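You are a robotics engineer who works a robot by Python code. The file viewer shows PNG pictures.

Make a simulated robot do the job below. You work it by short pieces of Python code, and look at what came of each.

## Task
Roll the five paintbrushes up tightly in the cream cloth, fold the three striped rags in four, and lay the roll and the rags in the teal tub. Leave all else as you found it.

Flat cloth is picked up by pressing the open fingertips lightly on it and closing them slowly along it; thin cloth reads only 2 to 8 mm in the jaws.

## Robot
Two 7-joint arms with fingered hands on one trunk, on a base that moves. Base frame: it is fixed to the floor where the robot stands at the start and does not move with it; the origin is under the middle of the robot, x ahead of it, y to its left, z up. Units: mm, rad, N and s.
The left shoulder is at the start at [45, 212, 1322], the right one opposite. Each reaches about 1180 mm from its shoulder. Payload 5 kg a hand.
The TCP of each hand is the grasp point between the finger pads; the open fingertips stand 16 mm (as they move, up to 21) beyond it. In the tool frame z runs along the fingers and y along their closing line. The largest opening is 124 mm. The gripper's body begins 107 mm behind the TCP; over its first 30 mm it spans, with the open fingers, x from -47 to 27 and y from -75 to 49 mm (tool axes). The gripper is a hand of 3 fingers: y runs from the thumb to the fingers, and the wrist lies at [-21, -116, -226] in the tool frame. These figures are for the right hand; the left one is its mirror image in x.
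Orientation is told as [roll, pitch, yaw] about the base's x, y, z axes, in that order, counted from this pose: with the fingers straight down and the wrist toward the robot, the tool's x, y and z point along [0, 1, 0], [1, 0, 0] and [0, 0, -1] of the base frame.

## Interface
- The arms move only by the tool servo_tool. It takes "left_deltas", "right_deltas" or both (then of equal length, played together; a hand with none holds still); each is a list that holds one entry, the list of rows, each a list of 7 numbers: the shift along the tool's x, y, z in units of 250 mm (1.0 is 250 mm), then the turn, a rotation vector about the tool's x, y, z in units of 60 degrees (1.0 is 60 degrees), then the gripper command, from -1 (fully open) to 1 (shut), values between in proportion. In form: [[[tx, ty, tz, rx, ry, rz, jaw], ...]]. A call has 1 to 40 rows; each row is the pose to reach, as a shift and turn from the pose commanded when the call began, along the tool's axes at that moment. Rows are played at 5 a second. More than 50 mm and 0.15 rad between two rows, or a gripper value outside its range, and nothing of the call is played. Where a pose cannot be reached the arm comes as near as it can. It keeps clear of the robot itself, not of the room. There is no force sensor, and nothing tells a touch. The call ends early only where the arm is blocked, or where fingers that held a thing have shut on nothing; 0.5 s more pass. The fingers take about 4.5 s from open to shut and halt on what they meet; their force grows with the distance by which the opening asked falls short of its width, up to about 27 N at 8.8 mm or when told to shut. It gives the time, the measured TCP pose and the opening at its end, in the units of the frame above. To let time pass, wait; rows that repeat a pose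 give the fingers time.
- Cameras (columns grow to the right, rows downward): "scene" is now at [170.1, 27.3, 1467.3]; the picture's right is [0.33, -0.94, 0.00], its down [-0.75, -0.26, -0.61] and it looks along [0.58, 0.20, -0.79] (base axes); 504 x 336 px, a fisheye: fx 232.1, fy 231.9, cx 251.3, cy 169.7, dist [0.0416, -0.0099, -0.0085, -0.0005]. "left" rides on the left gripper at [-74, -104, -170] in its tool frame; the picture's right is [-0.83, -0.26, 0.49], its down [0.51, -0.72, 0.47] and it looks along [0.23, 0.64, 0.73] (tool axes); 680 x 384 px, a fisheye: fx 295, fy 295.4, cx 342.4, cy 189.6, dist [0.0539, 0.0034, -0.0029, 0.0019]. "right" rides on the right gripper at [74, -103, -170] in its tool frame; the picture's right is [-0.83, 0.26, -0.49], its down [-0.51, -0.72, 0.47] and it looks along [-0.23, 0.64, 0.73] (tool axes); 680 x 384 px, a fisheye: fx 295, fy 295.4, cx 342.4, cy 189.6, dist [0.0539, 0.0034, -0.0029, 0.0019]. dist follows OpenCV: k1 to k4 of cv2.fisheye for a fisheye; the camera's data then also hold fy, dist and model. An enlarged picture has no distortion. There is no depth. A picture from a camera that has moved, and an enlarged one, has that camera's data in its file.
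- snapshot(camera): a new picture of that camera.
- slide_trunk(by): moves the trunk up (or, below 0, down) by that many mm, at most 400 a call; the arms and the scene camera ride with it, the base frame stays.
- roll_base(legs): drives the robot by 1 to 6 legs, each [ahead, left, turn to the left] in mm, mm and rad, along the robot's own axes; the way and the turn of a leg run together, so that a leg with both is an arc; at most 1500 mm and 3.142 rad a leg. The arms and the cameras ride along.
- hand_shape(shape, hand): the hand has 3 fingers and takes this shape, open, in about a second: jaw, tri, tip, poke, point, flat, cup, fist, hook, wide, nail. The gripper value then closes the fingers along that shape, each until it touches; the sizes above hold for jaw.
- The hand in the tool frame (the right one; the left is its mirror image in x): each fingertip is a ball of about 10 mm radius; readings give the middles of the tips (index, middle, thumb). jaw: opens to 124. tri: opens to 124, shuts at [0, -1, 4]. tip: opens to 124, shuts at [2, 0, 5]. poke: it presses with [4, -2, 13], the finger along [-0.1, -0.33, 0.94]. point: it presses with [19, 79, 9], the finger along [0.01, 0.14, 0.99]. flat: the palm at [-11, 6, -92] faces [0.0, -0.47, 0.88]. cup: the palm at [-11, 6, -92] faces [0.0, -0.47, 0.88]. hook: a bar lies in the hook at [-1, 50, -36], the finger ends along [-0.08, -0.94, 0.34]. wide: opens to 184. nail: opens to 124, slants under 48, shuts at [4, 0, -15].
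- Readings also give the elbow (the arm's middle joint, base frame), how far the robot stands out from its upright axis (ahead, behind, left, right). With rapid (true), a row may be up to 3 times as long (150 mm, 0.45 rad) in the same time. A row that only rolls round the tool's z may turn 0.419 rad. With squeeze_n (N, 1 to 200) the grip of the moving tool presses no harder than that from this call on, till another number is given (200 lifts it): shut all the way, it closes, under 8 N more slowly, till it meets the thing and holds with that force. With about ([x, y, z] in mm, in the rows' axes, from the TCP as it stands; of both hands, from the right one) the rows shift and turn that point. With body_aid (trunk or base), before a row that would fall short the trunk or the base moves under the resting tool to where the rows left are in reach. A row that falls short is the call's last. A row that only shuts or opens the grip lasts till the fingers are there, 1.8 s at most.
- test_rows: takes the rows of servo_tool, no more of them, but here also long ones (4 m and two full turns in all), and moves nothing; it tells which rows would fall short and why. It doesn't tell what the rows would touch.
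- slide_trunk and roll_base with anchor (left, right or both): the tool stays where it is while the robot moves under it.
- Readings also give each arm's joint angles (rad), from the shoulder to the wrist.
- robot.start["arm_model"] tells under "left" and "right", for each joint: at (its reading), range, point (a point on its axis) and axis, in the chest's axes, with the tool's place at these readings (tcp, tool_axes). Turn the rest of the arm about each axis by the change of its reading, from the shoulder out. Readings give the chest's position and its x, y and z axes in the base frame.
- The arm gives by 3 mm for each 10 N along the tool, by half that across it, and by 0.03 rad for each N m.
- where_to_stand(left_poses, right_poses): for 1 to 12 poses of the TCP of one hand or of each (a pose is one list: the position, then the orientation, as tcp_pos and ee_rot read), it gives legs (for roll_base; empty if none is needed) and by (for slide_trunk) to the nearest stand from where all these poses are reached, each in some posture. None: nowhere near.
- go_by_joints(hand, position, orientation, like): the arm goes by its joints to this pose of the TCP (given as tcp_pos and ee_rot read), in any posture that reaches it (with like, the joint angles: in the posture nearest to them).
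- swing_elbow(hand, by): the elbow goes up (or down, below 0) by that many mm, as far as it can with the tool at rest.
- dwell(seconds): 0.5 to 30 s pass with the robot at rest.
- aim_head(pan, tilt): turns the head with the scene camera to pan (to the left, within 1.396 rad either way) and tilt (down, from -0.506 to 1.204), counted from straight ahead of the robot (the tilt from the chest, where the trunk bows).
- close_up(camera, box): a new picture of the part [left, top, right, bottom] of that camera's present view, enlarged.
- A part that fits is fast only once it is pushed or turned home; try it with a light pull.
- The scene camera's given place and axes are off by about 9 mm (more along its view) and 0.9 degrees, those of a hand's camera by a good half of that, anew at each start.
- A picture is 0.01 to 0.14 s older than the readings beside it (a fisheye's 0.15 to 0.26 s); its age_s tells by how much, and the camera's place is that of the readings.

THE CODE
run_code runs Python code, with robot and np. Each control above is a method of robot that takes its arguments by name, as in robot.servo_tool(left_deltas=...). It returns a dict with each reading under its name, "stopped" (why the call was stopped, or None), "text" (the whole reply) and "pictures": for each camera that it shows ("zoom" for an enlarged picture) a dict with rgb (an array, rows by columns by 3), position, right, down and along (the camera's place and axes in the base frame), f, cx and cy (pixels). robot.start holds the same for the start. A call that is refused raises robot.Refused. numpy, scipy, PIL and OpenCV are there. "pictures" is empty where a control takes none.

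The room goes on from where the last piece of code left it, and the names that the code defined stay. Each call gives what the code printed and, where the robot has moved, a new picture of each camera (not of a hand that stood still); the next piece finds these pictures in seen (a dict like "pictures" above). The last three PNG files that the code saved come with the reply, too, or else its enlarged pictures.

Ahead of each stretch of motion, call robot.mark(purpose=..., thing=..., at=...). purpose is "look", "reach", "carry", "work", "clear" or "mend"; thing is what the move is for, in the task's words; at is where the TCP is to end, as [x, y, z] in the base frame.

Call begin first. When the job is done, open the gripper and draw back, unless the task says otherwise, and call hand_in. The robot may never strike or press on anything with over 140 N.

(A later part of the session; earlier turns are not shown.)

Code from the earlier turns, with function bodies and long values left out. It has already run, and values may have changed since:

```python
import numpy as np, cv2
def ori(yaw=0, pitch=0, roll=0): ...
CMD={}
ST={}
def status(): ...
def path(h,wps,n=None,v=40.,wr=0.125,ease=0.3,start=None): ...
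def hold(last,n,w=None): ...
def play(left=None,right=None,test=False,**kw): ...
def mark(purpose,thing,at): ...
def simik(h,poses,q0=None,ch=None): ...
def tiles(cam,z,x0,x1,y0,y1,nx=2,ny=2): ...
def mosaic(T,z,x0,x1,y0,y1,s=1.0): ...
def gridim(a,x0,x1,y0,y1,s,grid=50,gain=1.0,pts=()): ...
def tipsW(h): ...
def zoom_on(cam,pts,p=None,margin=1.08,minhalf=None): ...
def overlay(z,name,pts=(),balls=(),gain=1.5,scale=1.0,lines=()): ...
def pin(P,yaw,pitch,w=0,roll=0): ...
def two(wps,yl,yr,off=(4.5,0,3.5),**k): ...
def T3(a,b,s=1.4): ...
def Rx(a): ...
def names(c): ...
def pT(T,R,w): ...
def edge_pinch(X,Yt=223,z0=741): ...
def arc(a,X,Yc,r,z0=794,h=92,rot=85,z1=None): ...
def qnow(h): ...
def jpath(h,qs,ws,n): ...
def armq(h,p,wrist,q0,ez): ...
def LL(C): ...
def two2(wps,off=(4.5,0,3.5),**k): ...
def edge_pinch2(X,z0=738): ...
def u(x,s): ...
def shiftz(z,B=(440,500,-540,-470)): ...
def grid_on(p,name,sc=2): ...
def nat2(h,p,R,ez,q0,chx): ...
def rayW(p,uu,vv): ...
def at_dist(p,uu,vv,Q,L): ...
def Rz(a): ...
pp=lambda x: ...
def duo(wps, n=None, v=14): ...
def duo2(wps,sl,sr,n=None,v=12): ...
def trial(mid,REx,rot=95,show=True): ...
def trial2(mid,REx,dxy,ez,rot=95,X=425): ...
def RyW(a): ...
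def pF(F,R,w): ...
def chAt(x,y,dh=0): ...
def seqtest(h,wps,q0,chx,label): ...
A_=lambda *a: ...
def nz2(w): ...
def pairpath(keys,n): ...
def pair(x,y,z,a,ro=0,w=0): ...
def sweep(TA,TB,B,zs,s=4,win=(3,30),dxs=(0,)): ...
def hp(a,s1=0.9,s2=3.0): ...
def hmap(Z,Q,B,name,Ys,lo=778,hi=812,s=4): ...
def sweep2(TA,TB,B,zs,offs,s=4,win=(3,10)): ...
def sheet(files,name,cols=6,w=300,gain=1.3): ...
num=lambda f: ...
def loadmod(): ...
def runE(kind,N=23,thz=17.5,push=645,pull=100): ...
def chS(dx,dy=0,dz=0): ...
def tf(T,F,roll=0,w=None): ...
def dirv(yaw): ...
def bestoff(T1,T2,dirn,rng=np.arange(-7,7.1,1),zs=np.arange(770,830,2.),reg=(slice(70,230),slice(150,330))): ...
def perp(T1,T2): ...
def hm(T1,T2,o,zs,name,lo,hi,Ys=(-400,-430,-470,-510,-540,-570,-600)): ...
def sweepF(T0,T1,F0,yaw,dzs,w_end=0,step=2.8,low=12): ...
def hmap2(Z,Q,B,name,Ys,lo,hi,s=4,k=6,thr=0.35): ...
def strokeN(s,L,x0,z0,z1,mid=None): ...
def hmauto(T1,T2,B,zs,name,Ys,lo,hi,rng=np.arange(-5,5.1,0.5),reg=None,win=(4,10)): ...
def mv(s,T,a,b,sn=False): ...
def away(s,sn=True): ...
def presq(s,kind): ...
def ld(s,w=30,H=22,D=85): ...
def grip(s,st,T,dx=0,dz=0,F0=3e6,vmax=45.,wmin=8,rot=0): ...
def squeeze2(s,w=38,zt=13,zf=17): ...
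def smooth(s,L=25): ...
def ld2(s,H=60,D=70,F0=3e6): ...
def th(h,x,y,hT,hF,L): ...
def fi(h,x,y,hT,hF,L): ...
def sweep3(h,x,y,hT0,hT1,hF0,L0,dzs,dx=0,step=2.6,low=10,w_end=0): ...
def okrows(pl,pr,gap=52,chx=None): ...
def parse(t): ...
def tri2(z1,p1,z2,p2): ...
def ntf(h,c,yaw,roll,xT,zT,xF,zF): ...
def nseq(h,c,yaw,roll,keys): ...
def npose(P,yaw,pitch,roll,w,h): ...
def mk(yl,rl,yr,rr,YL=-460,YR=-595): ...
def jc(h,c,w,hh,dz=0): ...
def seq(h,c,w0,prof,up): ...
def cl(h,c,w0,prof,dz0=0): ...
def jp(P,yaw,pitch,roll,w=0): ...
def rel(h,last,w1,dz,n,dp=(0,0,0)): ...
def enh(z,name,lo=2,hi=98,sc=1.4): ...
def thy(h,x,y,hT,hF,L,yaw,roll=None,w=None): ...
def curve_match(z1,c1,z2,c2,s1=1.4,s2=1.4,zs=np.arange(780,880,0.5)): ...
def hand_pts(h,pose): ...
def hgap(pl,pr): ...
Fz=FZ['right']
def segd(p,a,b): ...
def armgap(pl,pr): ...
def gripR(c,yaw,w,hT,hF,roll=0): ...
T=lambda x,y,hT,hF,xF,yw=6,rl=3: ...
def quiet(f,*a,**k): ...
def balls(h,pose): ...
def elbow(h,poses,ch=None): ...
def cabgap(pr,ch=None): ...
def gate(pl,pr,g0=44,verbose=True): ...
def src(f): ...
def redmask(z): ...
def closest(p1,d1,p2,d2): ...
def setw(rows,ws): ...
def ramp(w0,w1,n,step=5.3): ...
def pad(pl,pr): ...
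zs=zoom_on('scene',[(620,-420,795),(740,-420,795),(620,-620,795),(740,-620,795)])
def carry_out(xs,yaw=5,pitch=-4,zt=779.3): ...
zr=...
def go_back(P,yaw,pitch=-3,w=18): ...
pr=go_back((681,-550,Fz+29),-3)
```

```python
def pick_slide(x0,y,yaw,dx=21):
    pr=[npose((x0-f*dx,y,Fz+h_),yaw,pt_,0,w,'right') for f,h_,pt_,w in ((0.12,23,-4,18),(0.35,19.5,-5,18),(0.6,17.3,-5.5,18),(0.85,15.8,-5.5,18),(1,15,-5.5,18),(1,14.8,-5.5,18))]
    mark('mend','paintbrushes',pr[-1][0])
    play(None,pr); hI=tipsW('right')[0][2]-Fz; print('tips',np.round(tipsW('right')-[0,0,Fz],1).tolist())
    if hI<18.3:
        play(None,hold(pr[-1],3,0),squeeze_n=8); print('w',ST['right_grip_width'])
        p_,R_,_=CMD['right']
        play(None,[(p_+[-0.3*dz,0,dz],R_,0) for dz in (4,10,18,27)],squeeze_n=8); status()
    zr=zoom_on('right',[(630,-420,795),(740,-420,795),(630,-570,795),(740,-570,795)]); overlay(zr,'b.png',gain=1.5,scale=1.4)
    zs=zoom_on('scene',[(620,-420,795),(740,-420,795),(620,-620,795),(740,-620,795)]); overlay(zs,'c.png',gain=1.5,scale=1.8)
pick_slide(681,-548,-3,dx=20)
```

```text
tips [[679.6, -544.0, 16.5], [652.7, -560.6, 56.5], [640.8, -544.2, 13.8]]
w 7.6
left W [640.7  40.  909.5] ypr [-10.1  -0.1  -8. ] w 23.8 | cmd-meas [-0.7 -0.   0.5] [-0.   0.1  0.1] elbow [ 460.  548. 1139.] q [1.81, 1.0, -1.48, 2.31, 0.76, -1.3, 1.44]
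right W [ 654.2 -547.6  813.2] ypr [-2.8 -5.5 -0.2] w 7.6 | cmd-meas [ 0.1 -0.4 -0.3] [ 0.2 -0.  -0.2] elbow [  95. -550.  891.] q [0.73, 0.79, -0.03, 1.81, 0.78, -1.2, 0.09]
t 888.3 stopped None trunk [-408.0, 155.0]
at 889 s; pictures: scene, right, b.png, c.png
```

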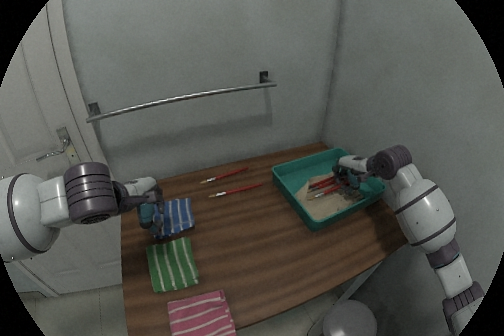

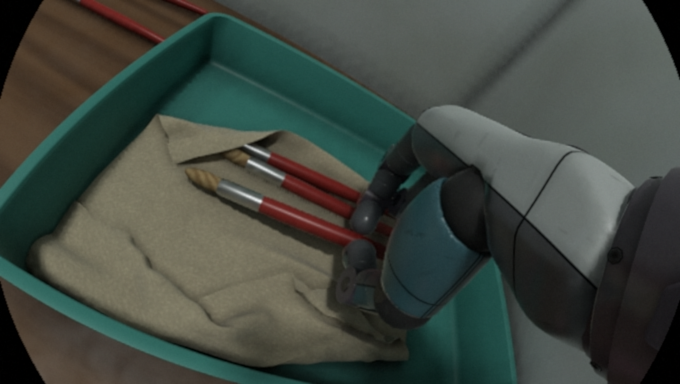

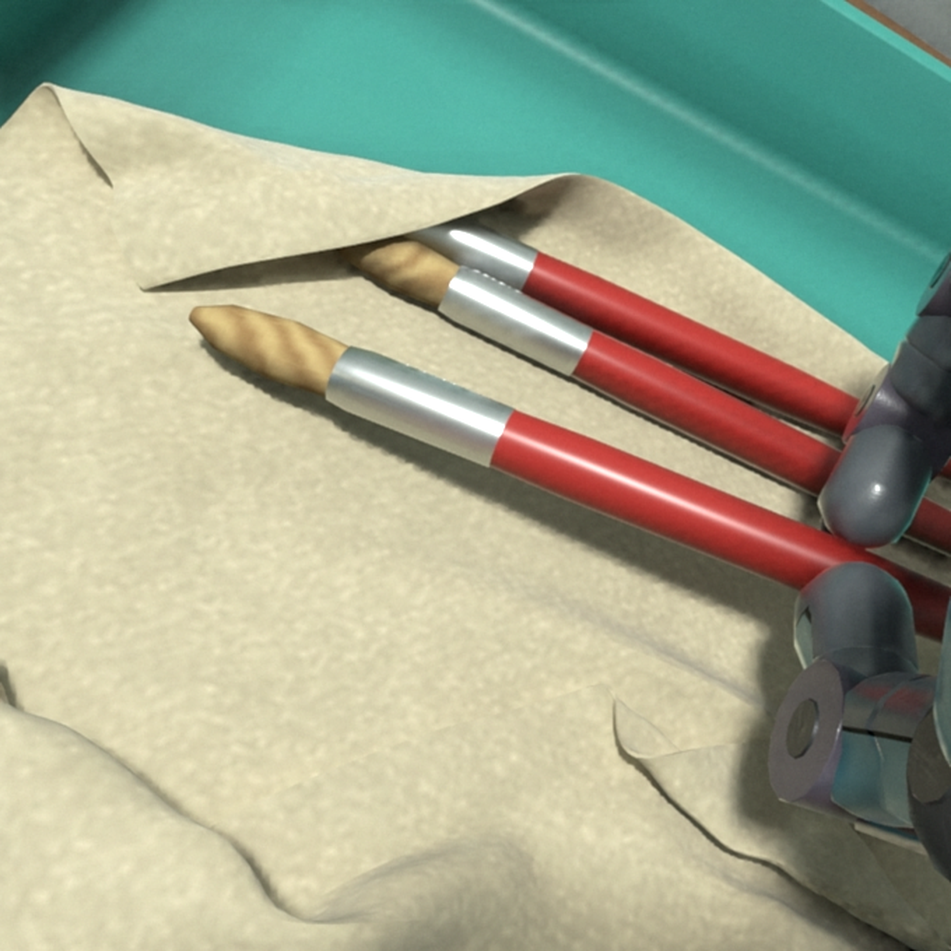

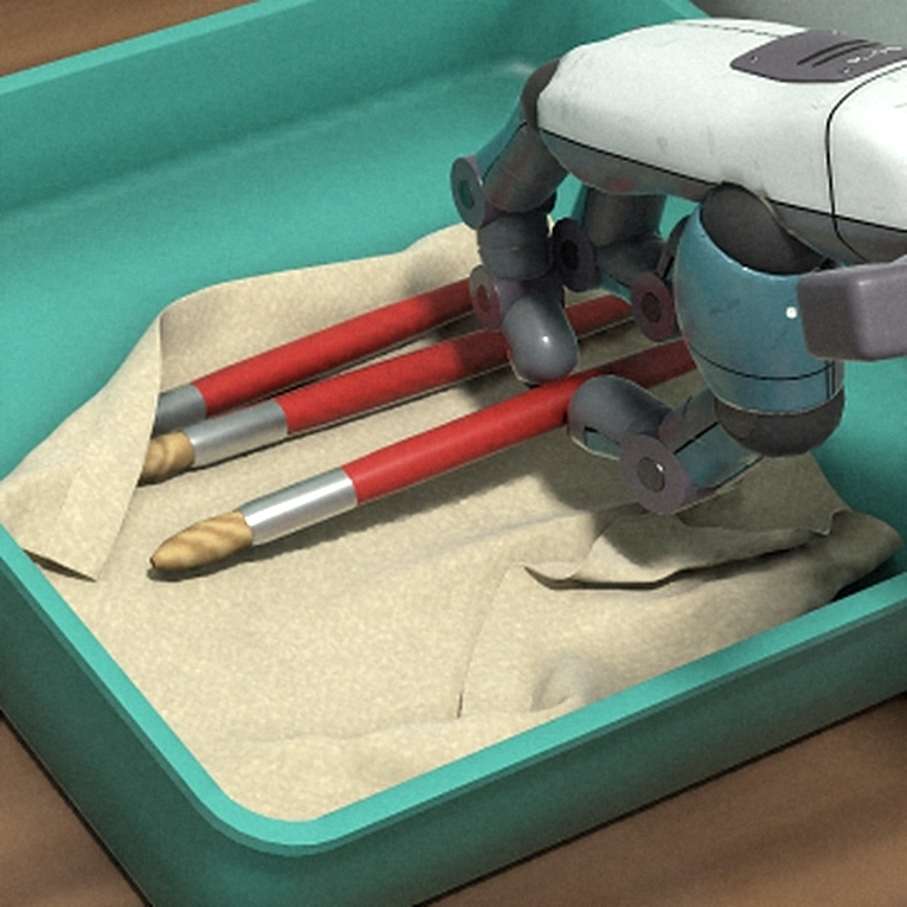

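```python
def carry_out(xs,ys,yaw0,yaw1,pitch=-5,zt=782):
    p_=CMD['right'][0]
    wps=[(np.array([p_[0]+4,p_[1]+3,880.]),ori(yaw0,pitch,0),0),(np.array([(p_[0]+xs)/2-20,-420,912.]),ori((yaw0+yaw1)/2,pitch,0),0),(np.array([xs-12,ys-25,880.]),ori(yaw1,pitch,0),0),(np.array([xs,ys,815.]),ori(yaw1,pitch,0),0)]
    pr=path('right',wps,n=19)
    pr+=path('right',[(np.array([xs,ys,zt]),ori(yaw1,pitch,0),0)],n=5,start=pr[-1])
    return pr
pr=carry_out(862,-224,-2,4)
if gate(None,pr):
    mark('mend','paintbrushes',pr[-1][0])
    play(None,pr,squeeze_n=8); status()
    B=(770,950,-340,-80)
    gridim(mosaic(tiles('right',786,*B,2,2),786,*B,s=3),*B,3,grid=10,gain=1.7).save('b.png')
    B=(640,790,-640,-420)
    gridim(mosaic(tiles('scene',794,*B,2,2),794,*B,s=4),*B,4,grid=10,gain=1.5).save('c.png')
```

```text
right err 0.1 margin [1.72, 0.73, 2.02, 0.65, 2.02, 0.57, 2.71] elbowY -567.0 wristY -563.0 max dw 0.0 | hgap 178 arm 272 cab 139 -> True
left W [640.3  40.1 909.9] ypr [-10.2  -0.1  -7.9] w 23.8 | cmd-meas [-0.3 -0.1  0.1] [-0.1  0.1  0.2] elbow [ 460.  548. 1139.] q [1.81, 1.0, -1.48, 2.31, 0.76, -1.3, 1.44]
right W [ 862.4 -223.9  784.6] ypr [ 3.9 -5.4  0.2] w 7.6 | cmd-meas [-0.4 -0.1 -2.6] [-0.3  0.4  0.1] elbow [ 324. -382.  868.] q [1.16, 0.32, -0.54, 1.52, 0.4, -1.22, 0.28]
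t 894.2 stopped None trunk [-408.0, 155.0]
at 894 s; pictures: scene, right, b.png, c.png
```

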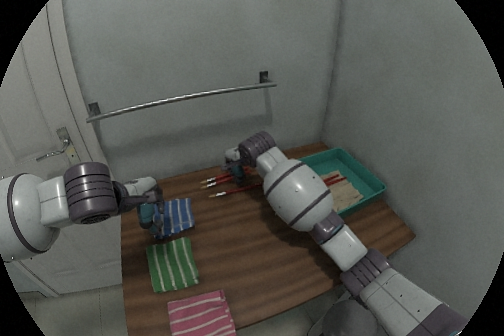

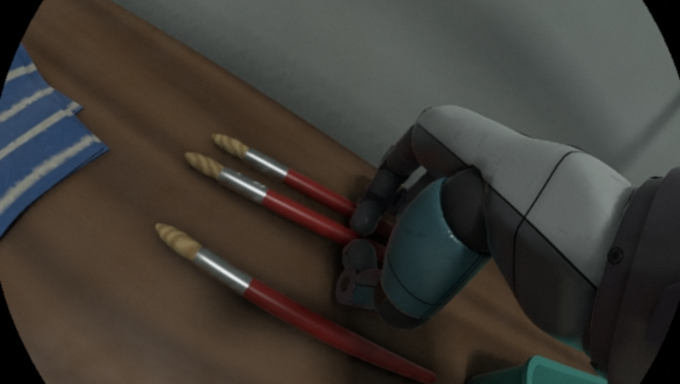

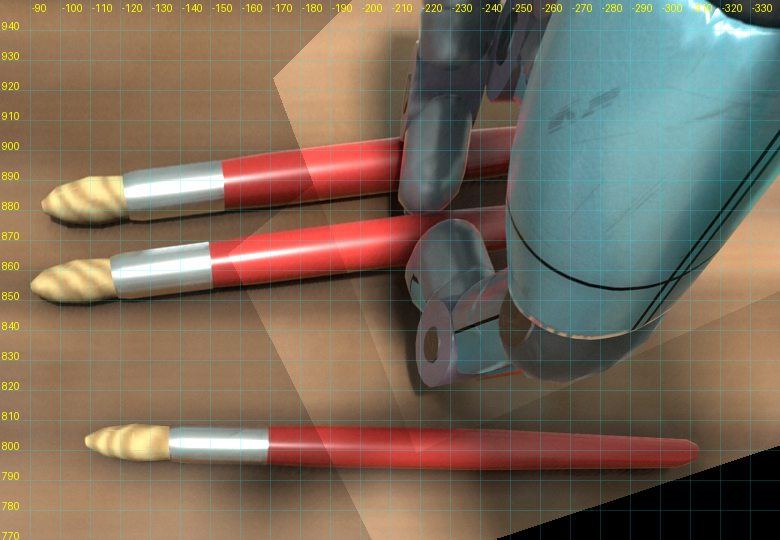

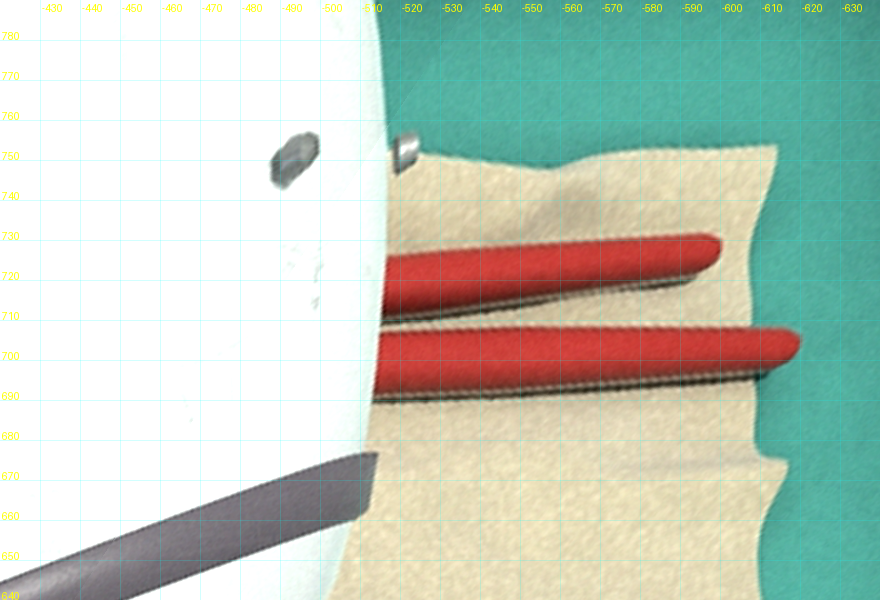

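```python
def tubgap(pr):
    o=simik('right',pr); best=1e9
    rim=np.array([[x,-345,838] for x in range(545,830,20)]+[[550,y,838] for y in range(-345,-680,-20)],float)
    for x in o:
        e,w_=x[1][3],x[1][5]
        for f,rad in ((0,60),(0.3,45),(0.5,65),(0.62,80),(0.75,65),(1,60)):
            c=e+(w_-e)*f; d=np.linalg.norm(rim-c,axis=1).min()-rad
            if c[0]>364-rad: d=min(d,np.hypot(max(364-c[0],0),c[2]-779)-rad)
            best=min(best,d)
    return round(best)
pr=go_back((699,-541,Fz+29),1)
print('tubgap',tubgap(pr))
if gate(None,pr):
    mark('mend','paintbrushes',pr[-1][0])
    play(None,pr,squeeze_n=8); status(); print(tipsW('right')-[0,0,Fz])
    B=(640,790,-600,-420)
    gridim(mosaic(tiles('right',794,*B,2,2),794,*B,s=5),*B,5,grid=10,gain=1.5).save('b.png')
```

```text
tubgap 36
right err 0.2 margin [1.75, 0.72, 2.03, 0.76, 2.04, 0.58, 2.72] elbowY -553.0 wristY -564.0 max dw 7.0 | hgap 178 arm 273 cab 188 -> True
left W [640.8  39.9 909.6] ypr [-10.1  -0.1  -7.9] w 23.8 | cmd-meas [-0.8  0.1  0.4] [-0.1  0.1  0.1] elbow [ 460.  548. 1139.] q [1.81, 1.0, -1.48, 2.31, 0.76, -1.3, 1.44]
right W [ 699.3 -541.4  799.6] ypr [ 1.1 -3.1  0.2] w 17.8 | cmd-meas [0.5 0.4 0.4] [-0.2  0.1 -0.1] elbow [ 145. -546.  899.] q [0.87, 0.76, -0.15, 1.67, 0.82, -1.2, -0.0]
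t 899.2 stopped None trunk [-408.0, 155.0]
[[ 717.5 -535.9   29.1]
 [ 692.3 -554.9   70.3]
 [ 679.  -538.7   29.9]]
at 899 s; pictures: scene, right, b.png
```

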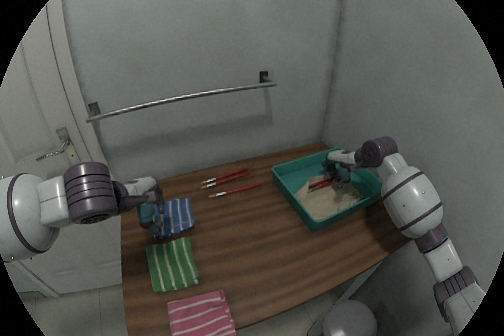

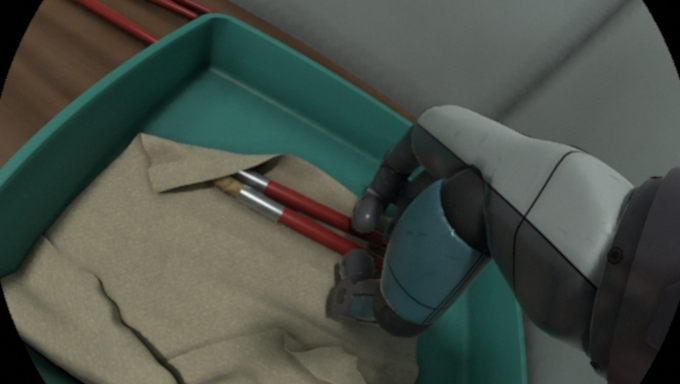

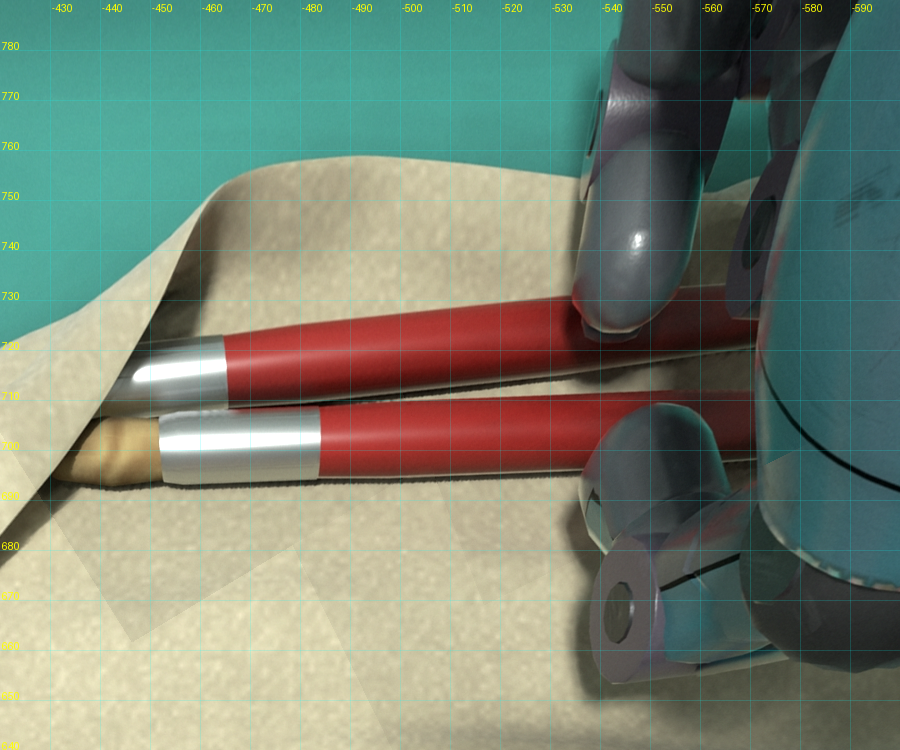

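```python
def pick_slide(x0,y,yaw,dx=21,pit=-4.5):
    pr=[npose((x0-f*dx,y,Fz+h_),yaw,pt_,0,w,'right') for f,h_,pt_,w in ((0.1,24,-3.5,18),(0.3,21,pit,18),(0.55,18.3,pit,18),(0.8,16.6,pit,18),(1,15.8,pit,18),(1,15.4,pit,18))]
    mark('mend','paintbrushes',pr[-1][0])
    play(None,pr); hI=tipsW('right')[0][2]-Fz; print('tips',np.round(tipsW('right')-[0,0,Fz],1).tolist())
    if hI<18.3:
        play(None,hold(pr[-1],3,0),squeeze_n=8); print('w',ST['right_grip_width'])
        p_,R_,_=CMD['right']
        play(None,[(p_+[-0.4*dz,-0.3*dz,dz],R_,0) for dz in (4,10,18,27)],squeeze_n=8); status()
    zr=zoom_on('right',[(630,-420,795),(740,-420,795),(630,-570,795),(740,-570,795)]); overlay(zr,'b.png',gain=1.5,scale=1.4)
    zs=zoom_on('scene',[(620,-420,795),(740,-420,795),(620,-620,795),(740,-620,795)]); overlay(zs,'c.png',gain=1.5,scale=1.8)
pick_slide(699,-540,1,dx=25)
```

```text
tips [[691.7, -534.8, 22.3], [666.2, -553.6, 62.0], [654.2, -537.4, 21.1]]
at 901 s; pictures: scene, right, b.png, c.png
```

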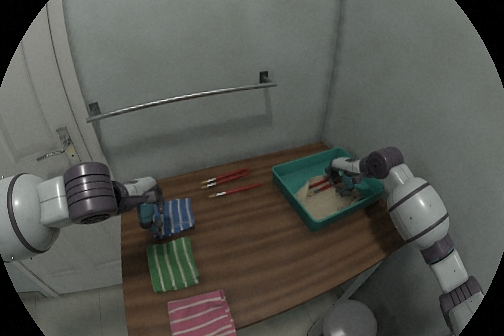

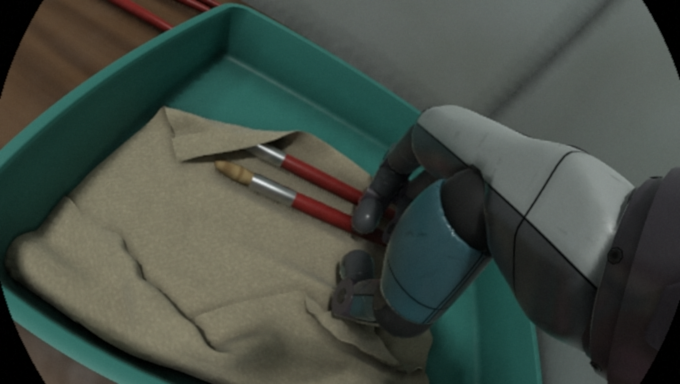

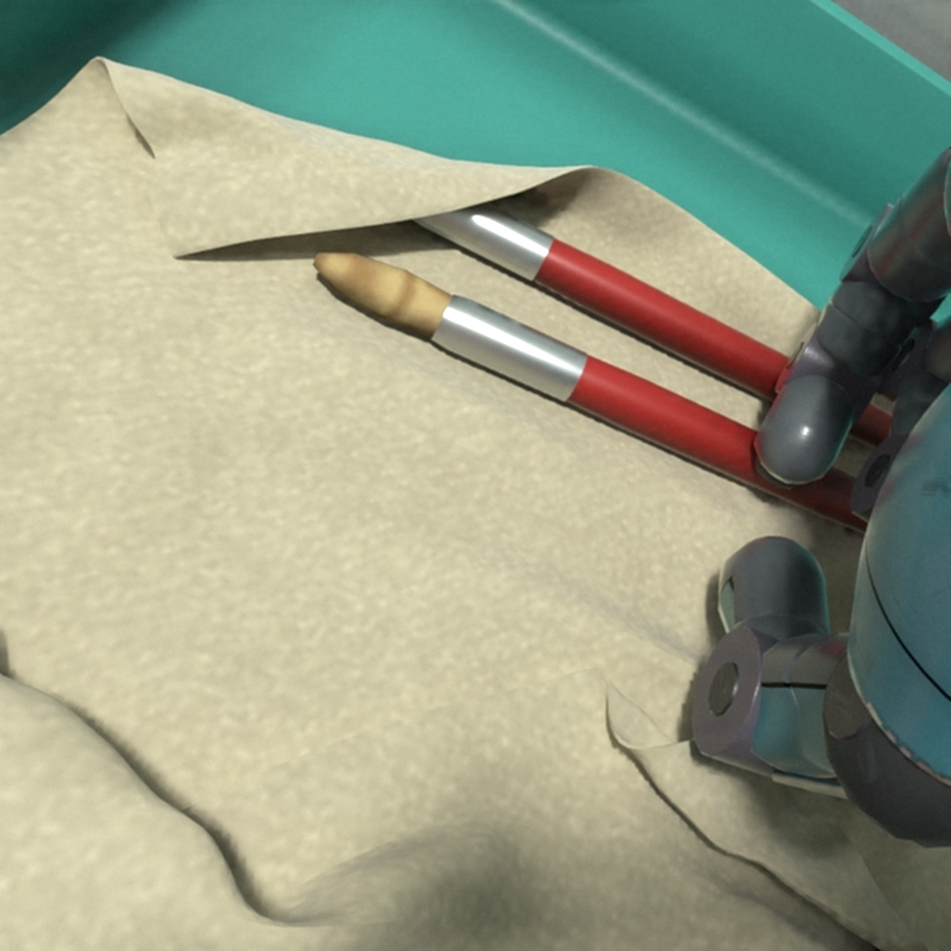

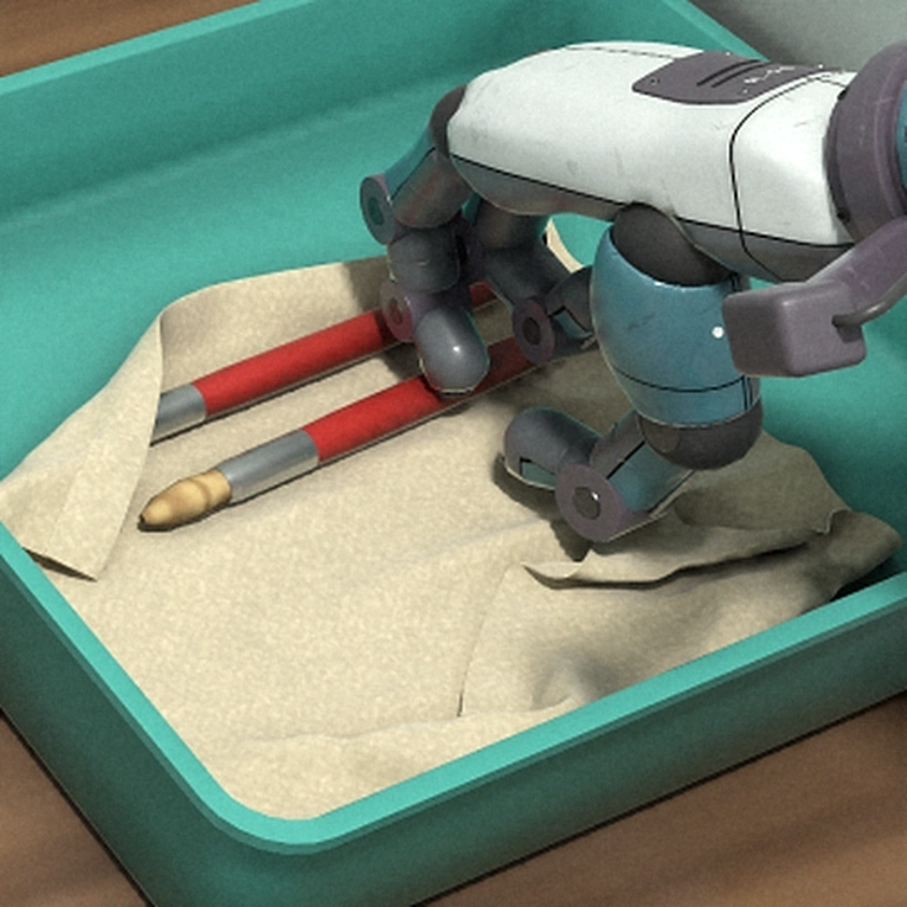

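```python
B=(640,790,-600,-420)
gridim(mosaic(tiles('right',794,*B,2,2),794,*B,s=5),*B,5,grid=10,gain=1.5).save('a.png')
pr=[npose((674,-540,Fz+23),1,-4.5,0,18,'right'),npose((678,-540,Fz+28),1,-4.5,0,18,'right'),npose((688,-540,Fz+28),2,-4.5,0,18,'right'),npose((692,-540,Fz+25),2,-4.5,0,18,'right')]
pr+=[npose((x,-540,Fz+h_),2,-4.5,0,18,'right') for x,h_ in ((691,21),(688,18.5),(684,17),(680,16),(678,15.4),(678,15.4))]
mark('mend','paintbrushes',pr[-1][0])
play(None,pr); hI=tipsW('right')[0][2]-Fz; print('tips',np.round(tipsW('right')-[0,0,Fz],1).tolist())
if hI<18.3:
    play(None,hold(pr[-1],3,0),squeeze_n=8); print('w',ST['right_grip_width'])
    p_,R_,_=CMD['right']
    play(None,[(p_+[-0.3*dz,-0.2*dz,dz],R_,0) for dz in (4,10,18,27)],squeeze_n=8); status()
zr=zoom_on('right',[(630,-420,795),(740,-420,795),(630,-570,795),(740,-570,795)]); overlay(zr,'b.png',gain=1.5,scale=1.4)
zs=zoom_on('scene',[(620,-420,795),(740,-420,795),(620,-620,795),(740,-620,795)]); overlay(zs,'c.png',gain=1.5,scale=1.8)
```

```text
tips [[696.5, -534.4, 17.3], [670.9, -553.6, 57.3], [658.4, -537.6, 16.6]]
w 6.1
left W [640.7  40.  909.4] ypr [-10.1  -0.1  -7.9] w 23.8 | cmd-meas [-0.7 -0.   0.6] [-0.1  0.1  0.1] elbow [ 460.  548. 1139.] q [1.81, 1.0, -1.48, 2.31, 0.76, -1.3, 1.44]
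right W [ 671.3 -545.3  813.9] ypr [ 2.  -4.6  0.2] w 6.1 | cmd-meas [-0.2 -0.1 -0.5] [-0.2  0.1 -0. ] elbow [ 114. -559.  905.] q [0.8, 0.81, -0.1, 1.75, 0.87, -1.18, 0.0]
t 906.5 stopped None trunk [-408.0, 155.0]
at 906 s; pictures: scene, right, a.png, b.png, c.png
```

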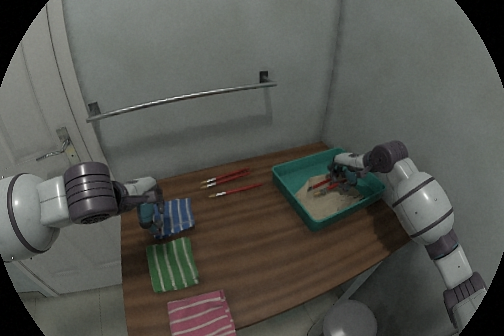

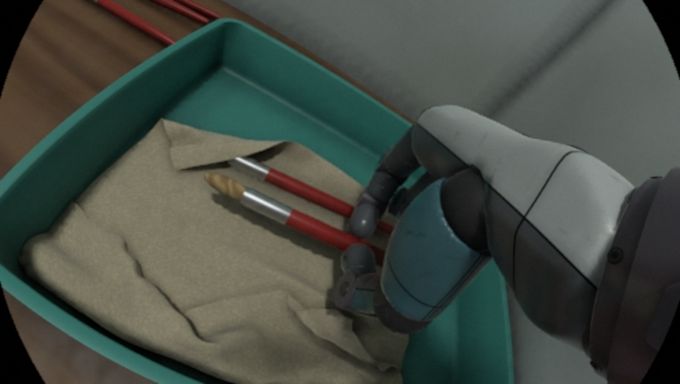

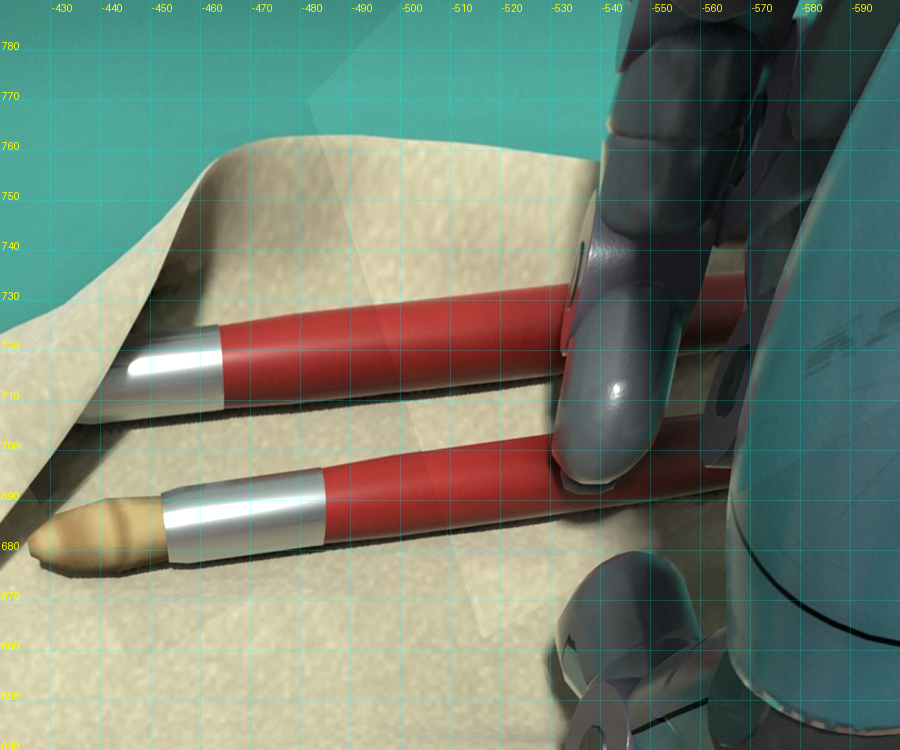

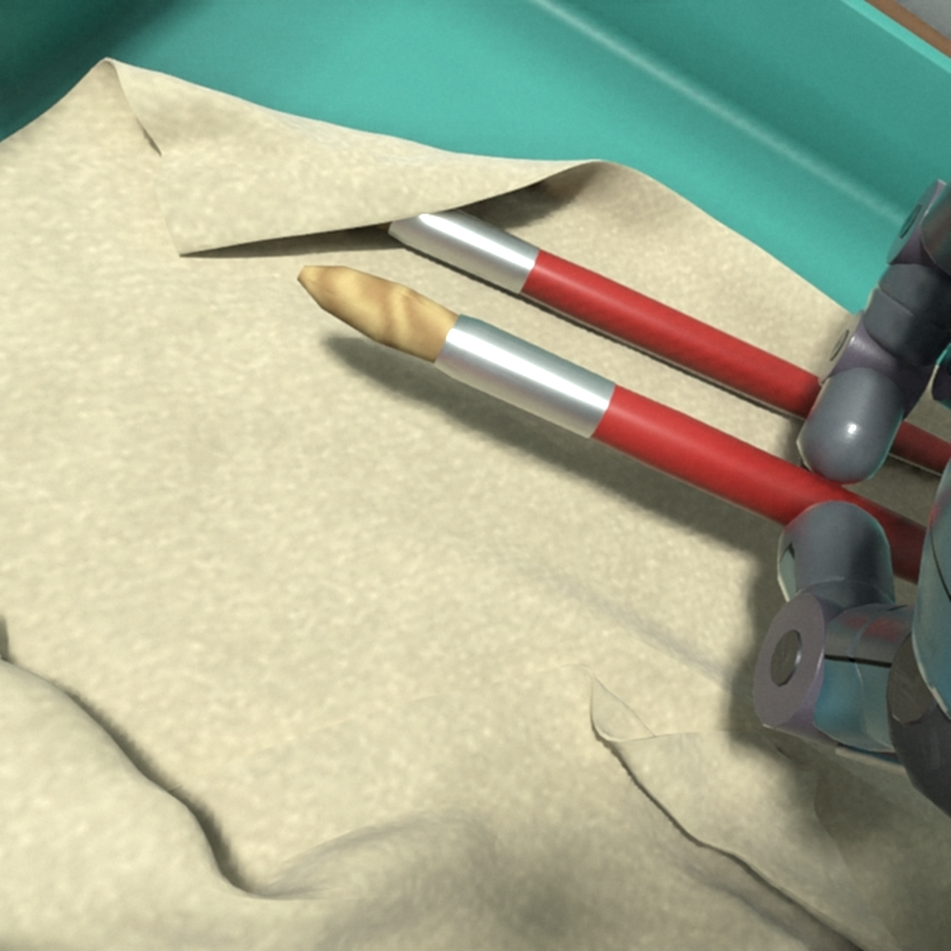

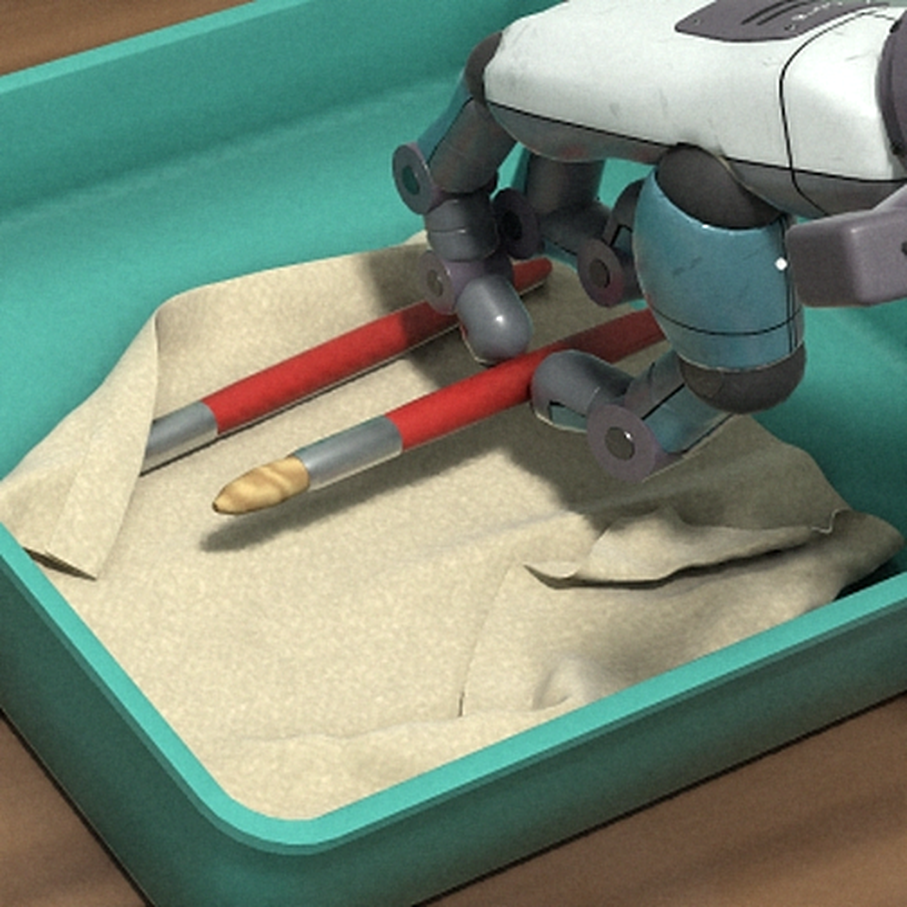

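```python
pr=carry_out(833,-214,2,-1,pitch=-1.5,zt=784.5)
print('tubgap',tubgap(pr))
if gate(None,pr):
    mark('mend','paintbrushes',pr[-1][0])
    play(None,pr,squeeze_n=8); status()
    B=(770,950,-340,-80)
    gridim(mosaic(tiles('right',786,*B,2,2),786,*B,s=3),*B,3,grid=10,gain=1.7).save('b.png')
    B=(640,790,-640,-420)
    gridim(mosaic(tiles('scene',794,*B,2,2),794,*B,s=4),*B,4,grid=10,gain=1.5).save('c.png')
```

```text
tubgap 41
right err 0.3 margin [1.72, 0.75, 1.97, 0.69, 1.96, 0.49, 2.57] elbowY -574.0 wristY -571.0 max dw 0.0 | hgap 155 arm 251 cab 162 -> True
left W [640.5  40.2 909.6] ypr [-10.1  -0.1  -8. ] w 23.8 | cmd-meas [-0.5 -0.2  0.4] [-0.   0.1  0.1] elbow [ 460.  548. 1139.] q [1.81, 1.0, -1.48, 2.31, 0.76, -1.3, 1.44]
right W [ 833.2 -213.8  786. ] ypr [-0.8 -1.5  0. ] w 5.1 | cmd-meas [-0.2 -0.2 -1.5] [-0.  -0.  -0.2] elbow [ 321. -389.  869.] q [1.16, 0.34, -0.58, 1.59, 0.37, -1.34, 0.42]
t 911.8 stopped None trunk [-408.0, 155.0]
at 913 s; pictures: scene, right, b.png, c.png
```

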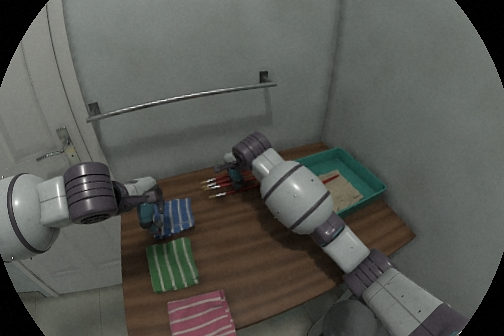

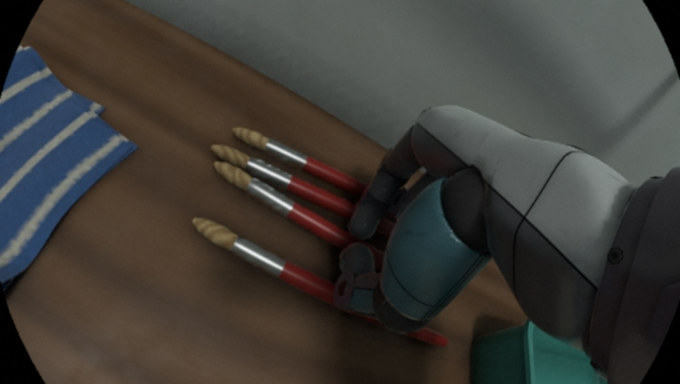

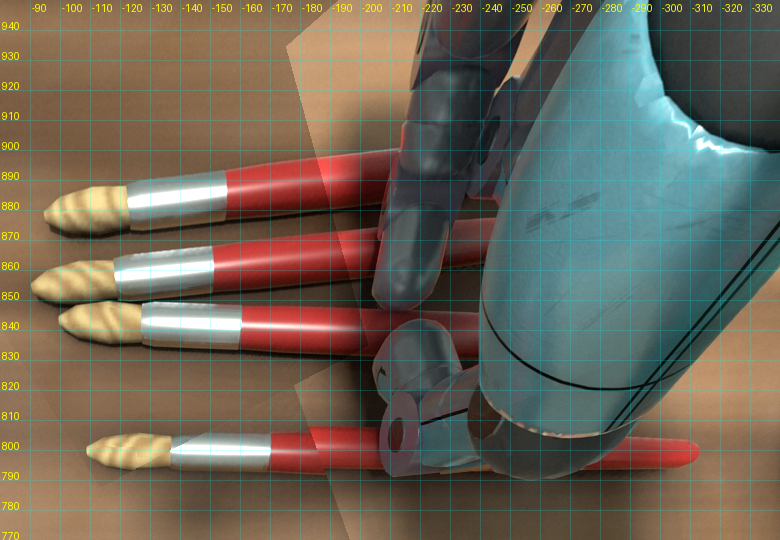

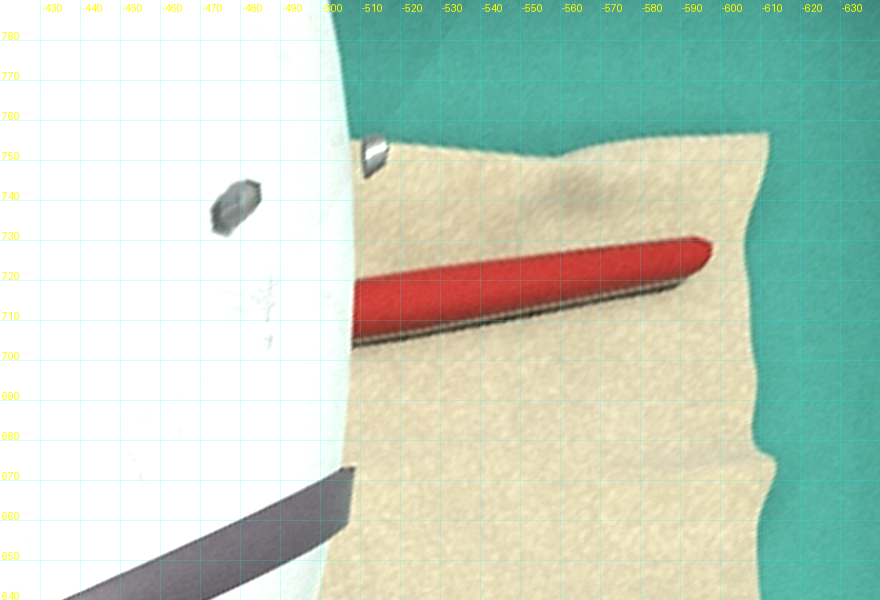

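```python
pr=go_back((716,-503,Fz+30),9,pitch=-1,w=22)
print('tubgap',tubgap(pr))
if gate(None,pr):
    mark('mend','paintbrushes',pr[-1][0])
    play(None,pr,squeeze_n=8); status(); print(tipsW('right')-[0,0,Fz])
    B=(630,790,-560,-350)
    gridim(mosaic(tiles('right',794,*B,2,2),794,*B,s=5),*B,5,grid=10,gain=1.5).save('b.png')
    zs=zoom_on('scene',[(640,-360,795),(780,-360,795),(640,-520,795),(780,-520,795)]); overlay(zs,'c.png',gain=1.5,scale=1.8)
```

```text
tubgap 40
right err 0.2 margin [1.75, 0.74, 1.98, 0.8, 1.96, 0.56, 2.58] elbowY -551.0 wristY -543.0 max dw 7.0 | hgap 155 arm 251 cab 216 -> True
left W [640.9  40.  909.4] ypr [-10.1  -0.1  -7.9] w 23.8 | cmd-meas [-0.9  0.   0.6] [-0.1  0.1  0.1] elbow [ 460.  548. 1139.] q [1.81, 1.0, -1.48, 2.31, 0.76, -1.3, 1.44]
right W [ 715.8 -503.   800.6] ypr [ 8.8 -0.9  0.1] w 20.8 | cmd-meas [0.4 0.  0.4] [-0.1 -0.1  0.2] elbow [ 173. -546.  909.] q [0.96, 0.75, -0.25, 1.64, 0.89, -1.23, -0.08]
t 917.8 stopped None trunk [-408.0, 155.0]
[[ 735.7 -494.8   29.2]
 [ 712.9 -516.3   70.9]
 [ 693.1 -502.7   30.8]]
at 918 s; pictures: scene, right, b.png, c.png
```

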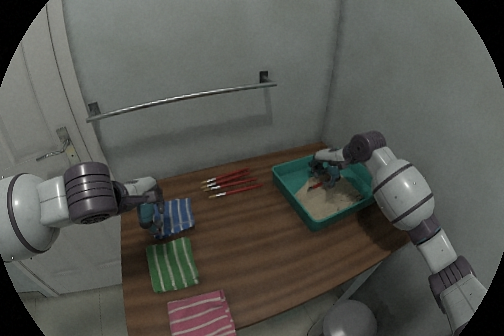

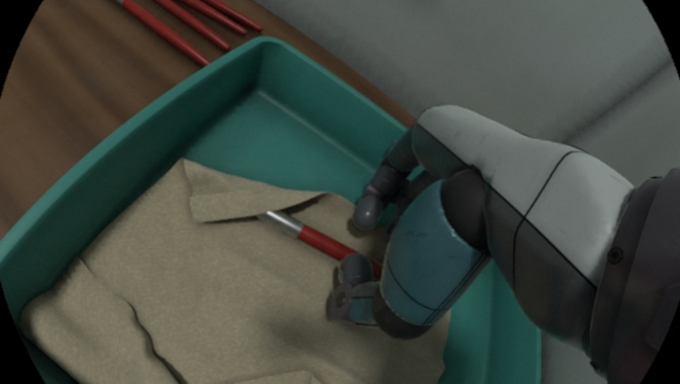

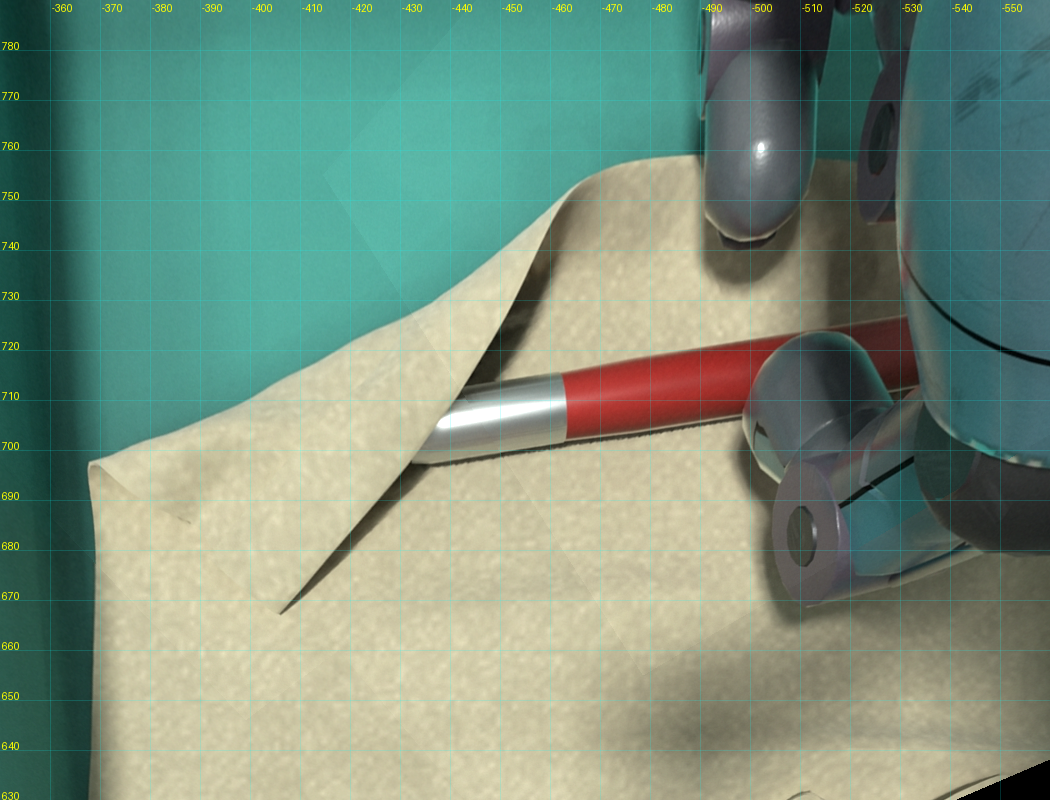

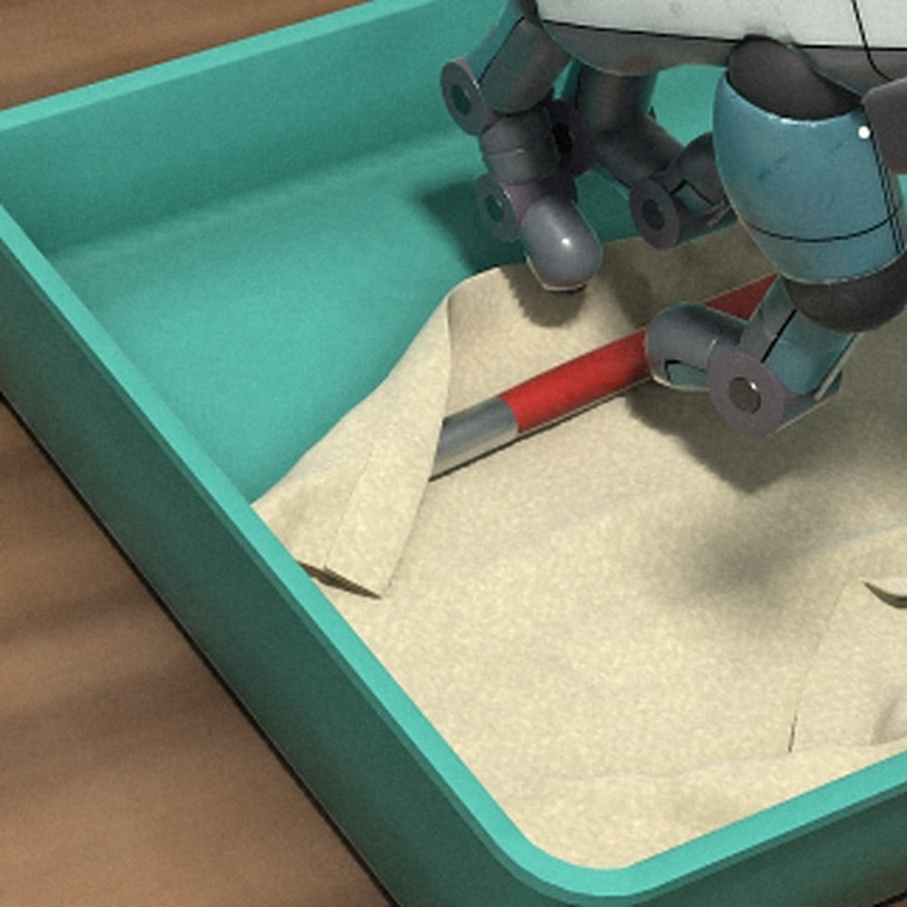

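```python
pr=[npose((716,-502,Fz+h_),9,-2,0,21,'right') for h_ in (25,20,16.5,15.2,15.2)]
mark('mend','paintbrushes',pr[-1][0])
play(None,pr); hI=tipsW('right')[0][2]-Fz; print('tips',np.round(tipsW('right')-[0,0,Fz],1).tolist())
if hI<18.3:
    play(None,hold(pr[-1],3,0),squeeze_n=8); print('w',ST['right_grip_width'])
    wps=[npose((716,-499,Fz+22),9,-2,0,0,'right'),npose((721,-490,Fz+32),5,-2,0,0,'right'),npose((735,-485,Fz+36),-3,-2,0,0,'right'),npose((748,-484,Fz+32),-11,-2,0,0,'right')]
    pr=path('right',wps,n=12)
    if gate(None,pr): play(None,pr,squeeze_n=8); status()
zr=zoom_on('right',[(660,-360,795),(800,-360,795),(660,-500,795),(800,-500,795)]); overlay(zr,'b.png',gain=1.5,scale=1.4)
zs=zoom_on('scene',[(640,-360,795),(800,-360,795),(640,-520,795),(800,-520,795)]); overlay(zs,'c.png',gain=1.5,scale=1.8)
```

```text
tips [[734.6, -493.9, 14.5], [712.6, -515.1, 55.7], [694.8, -501.7, 14.8]]
w 3.8
right err 0.1 margin [1.98, 1.05, 2.29, 0.83, 1.98, 0.71, 2.69] elbowY -543.0 wristY -541.0 max dw 0.0 | hgap 405 arm 502 cab 210 -> True
left W [640.7  39.9 909.4] ypr [-10.2  -0.1  -7.9] w 23.8 | cmd-meas [-0.7  0.1  0.6] [-0.1  0.1  0.2] elbow [ 460.  548. 1139.] q [1.81, 1.0, -1.48, 2.31, 0.76, -1.3, 1.44]
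right W [ 748.6 -484.3  802.4] ypr [-10.9  -2.    0. ] w 3.8 | cmd-meas [-0.1  0.2  0.6] [ 0.   0.  -0.1] elbow [ 204. -511.  885.] q [0.99, 0.65, -0.27, 1.67, 0.55, -1.3, 0.31]
t 923.7 stopped None trunk [-408.0, 155.0]
at 924 s; pictures: scene, right, b.png, c.png
```

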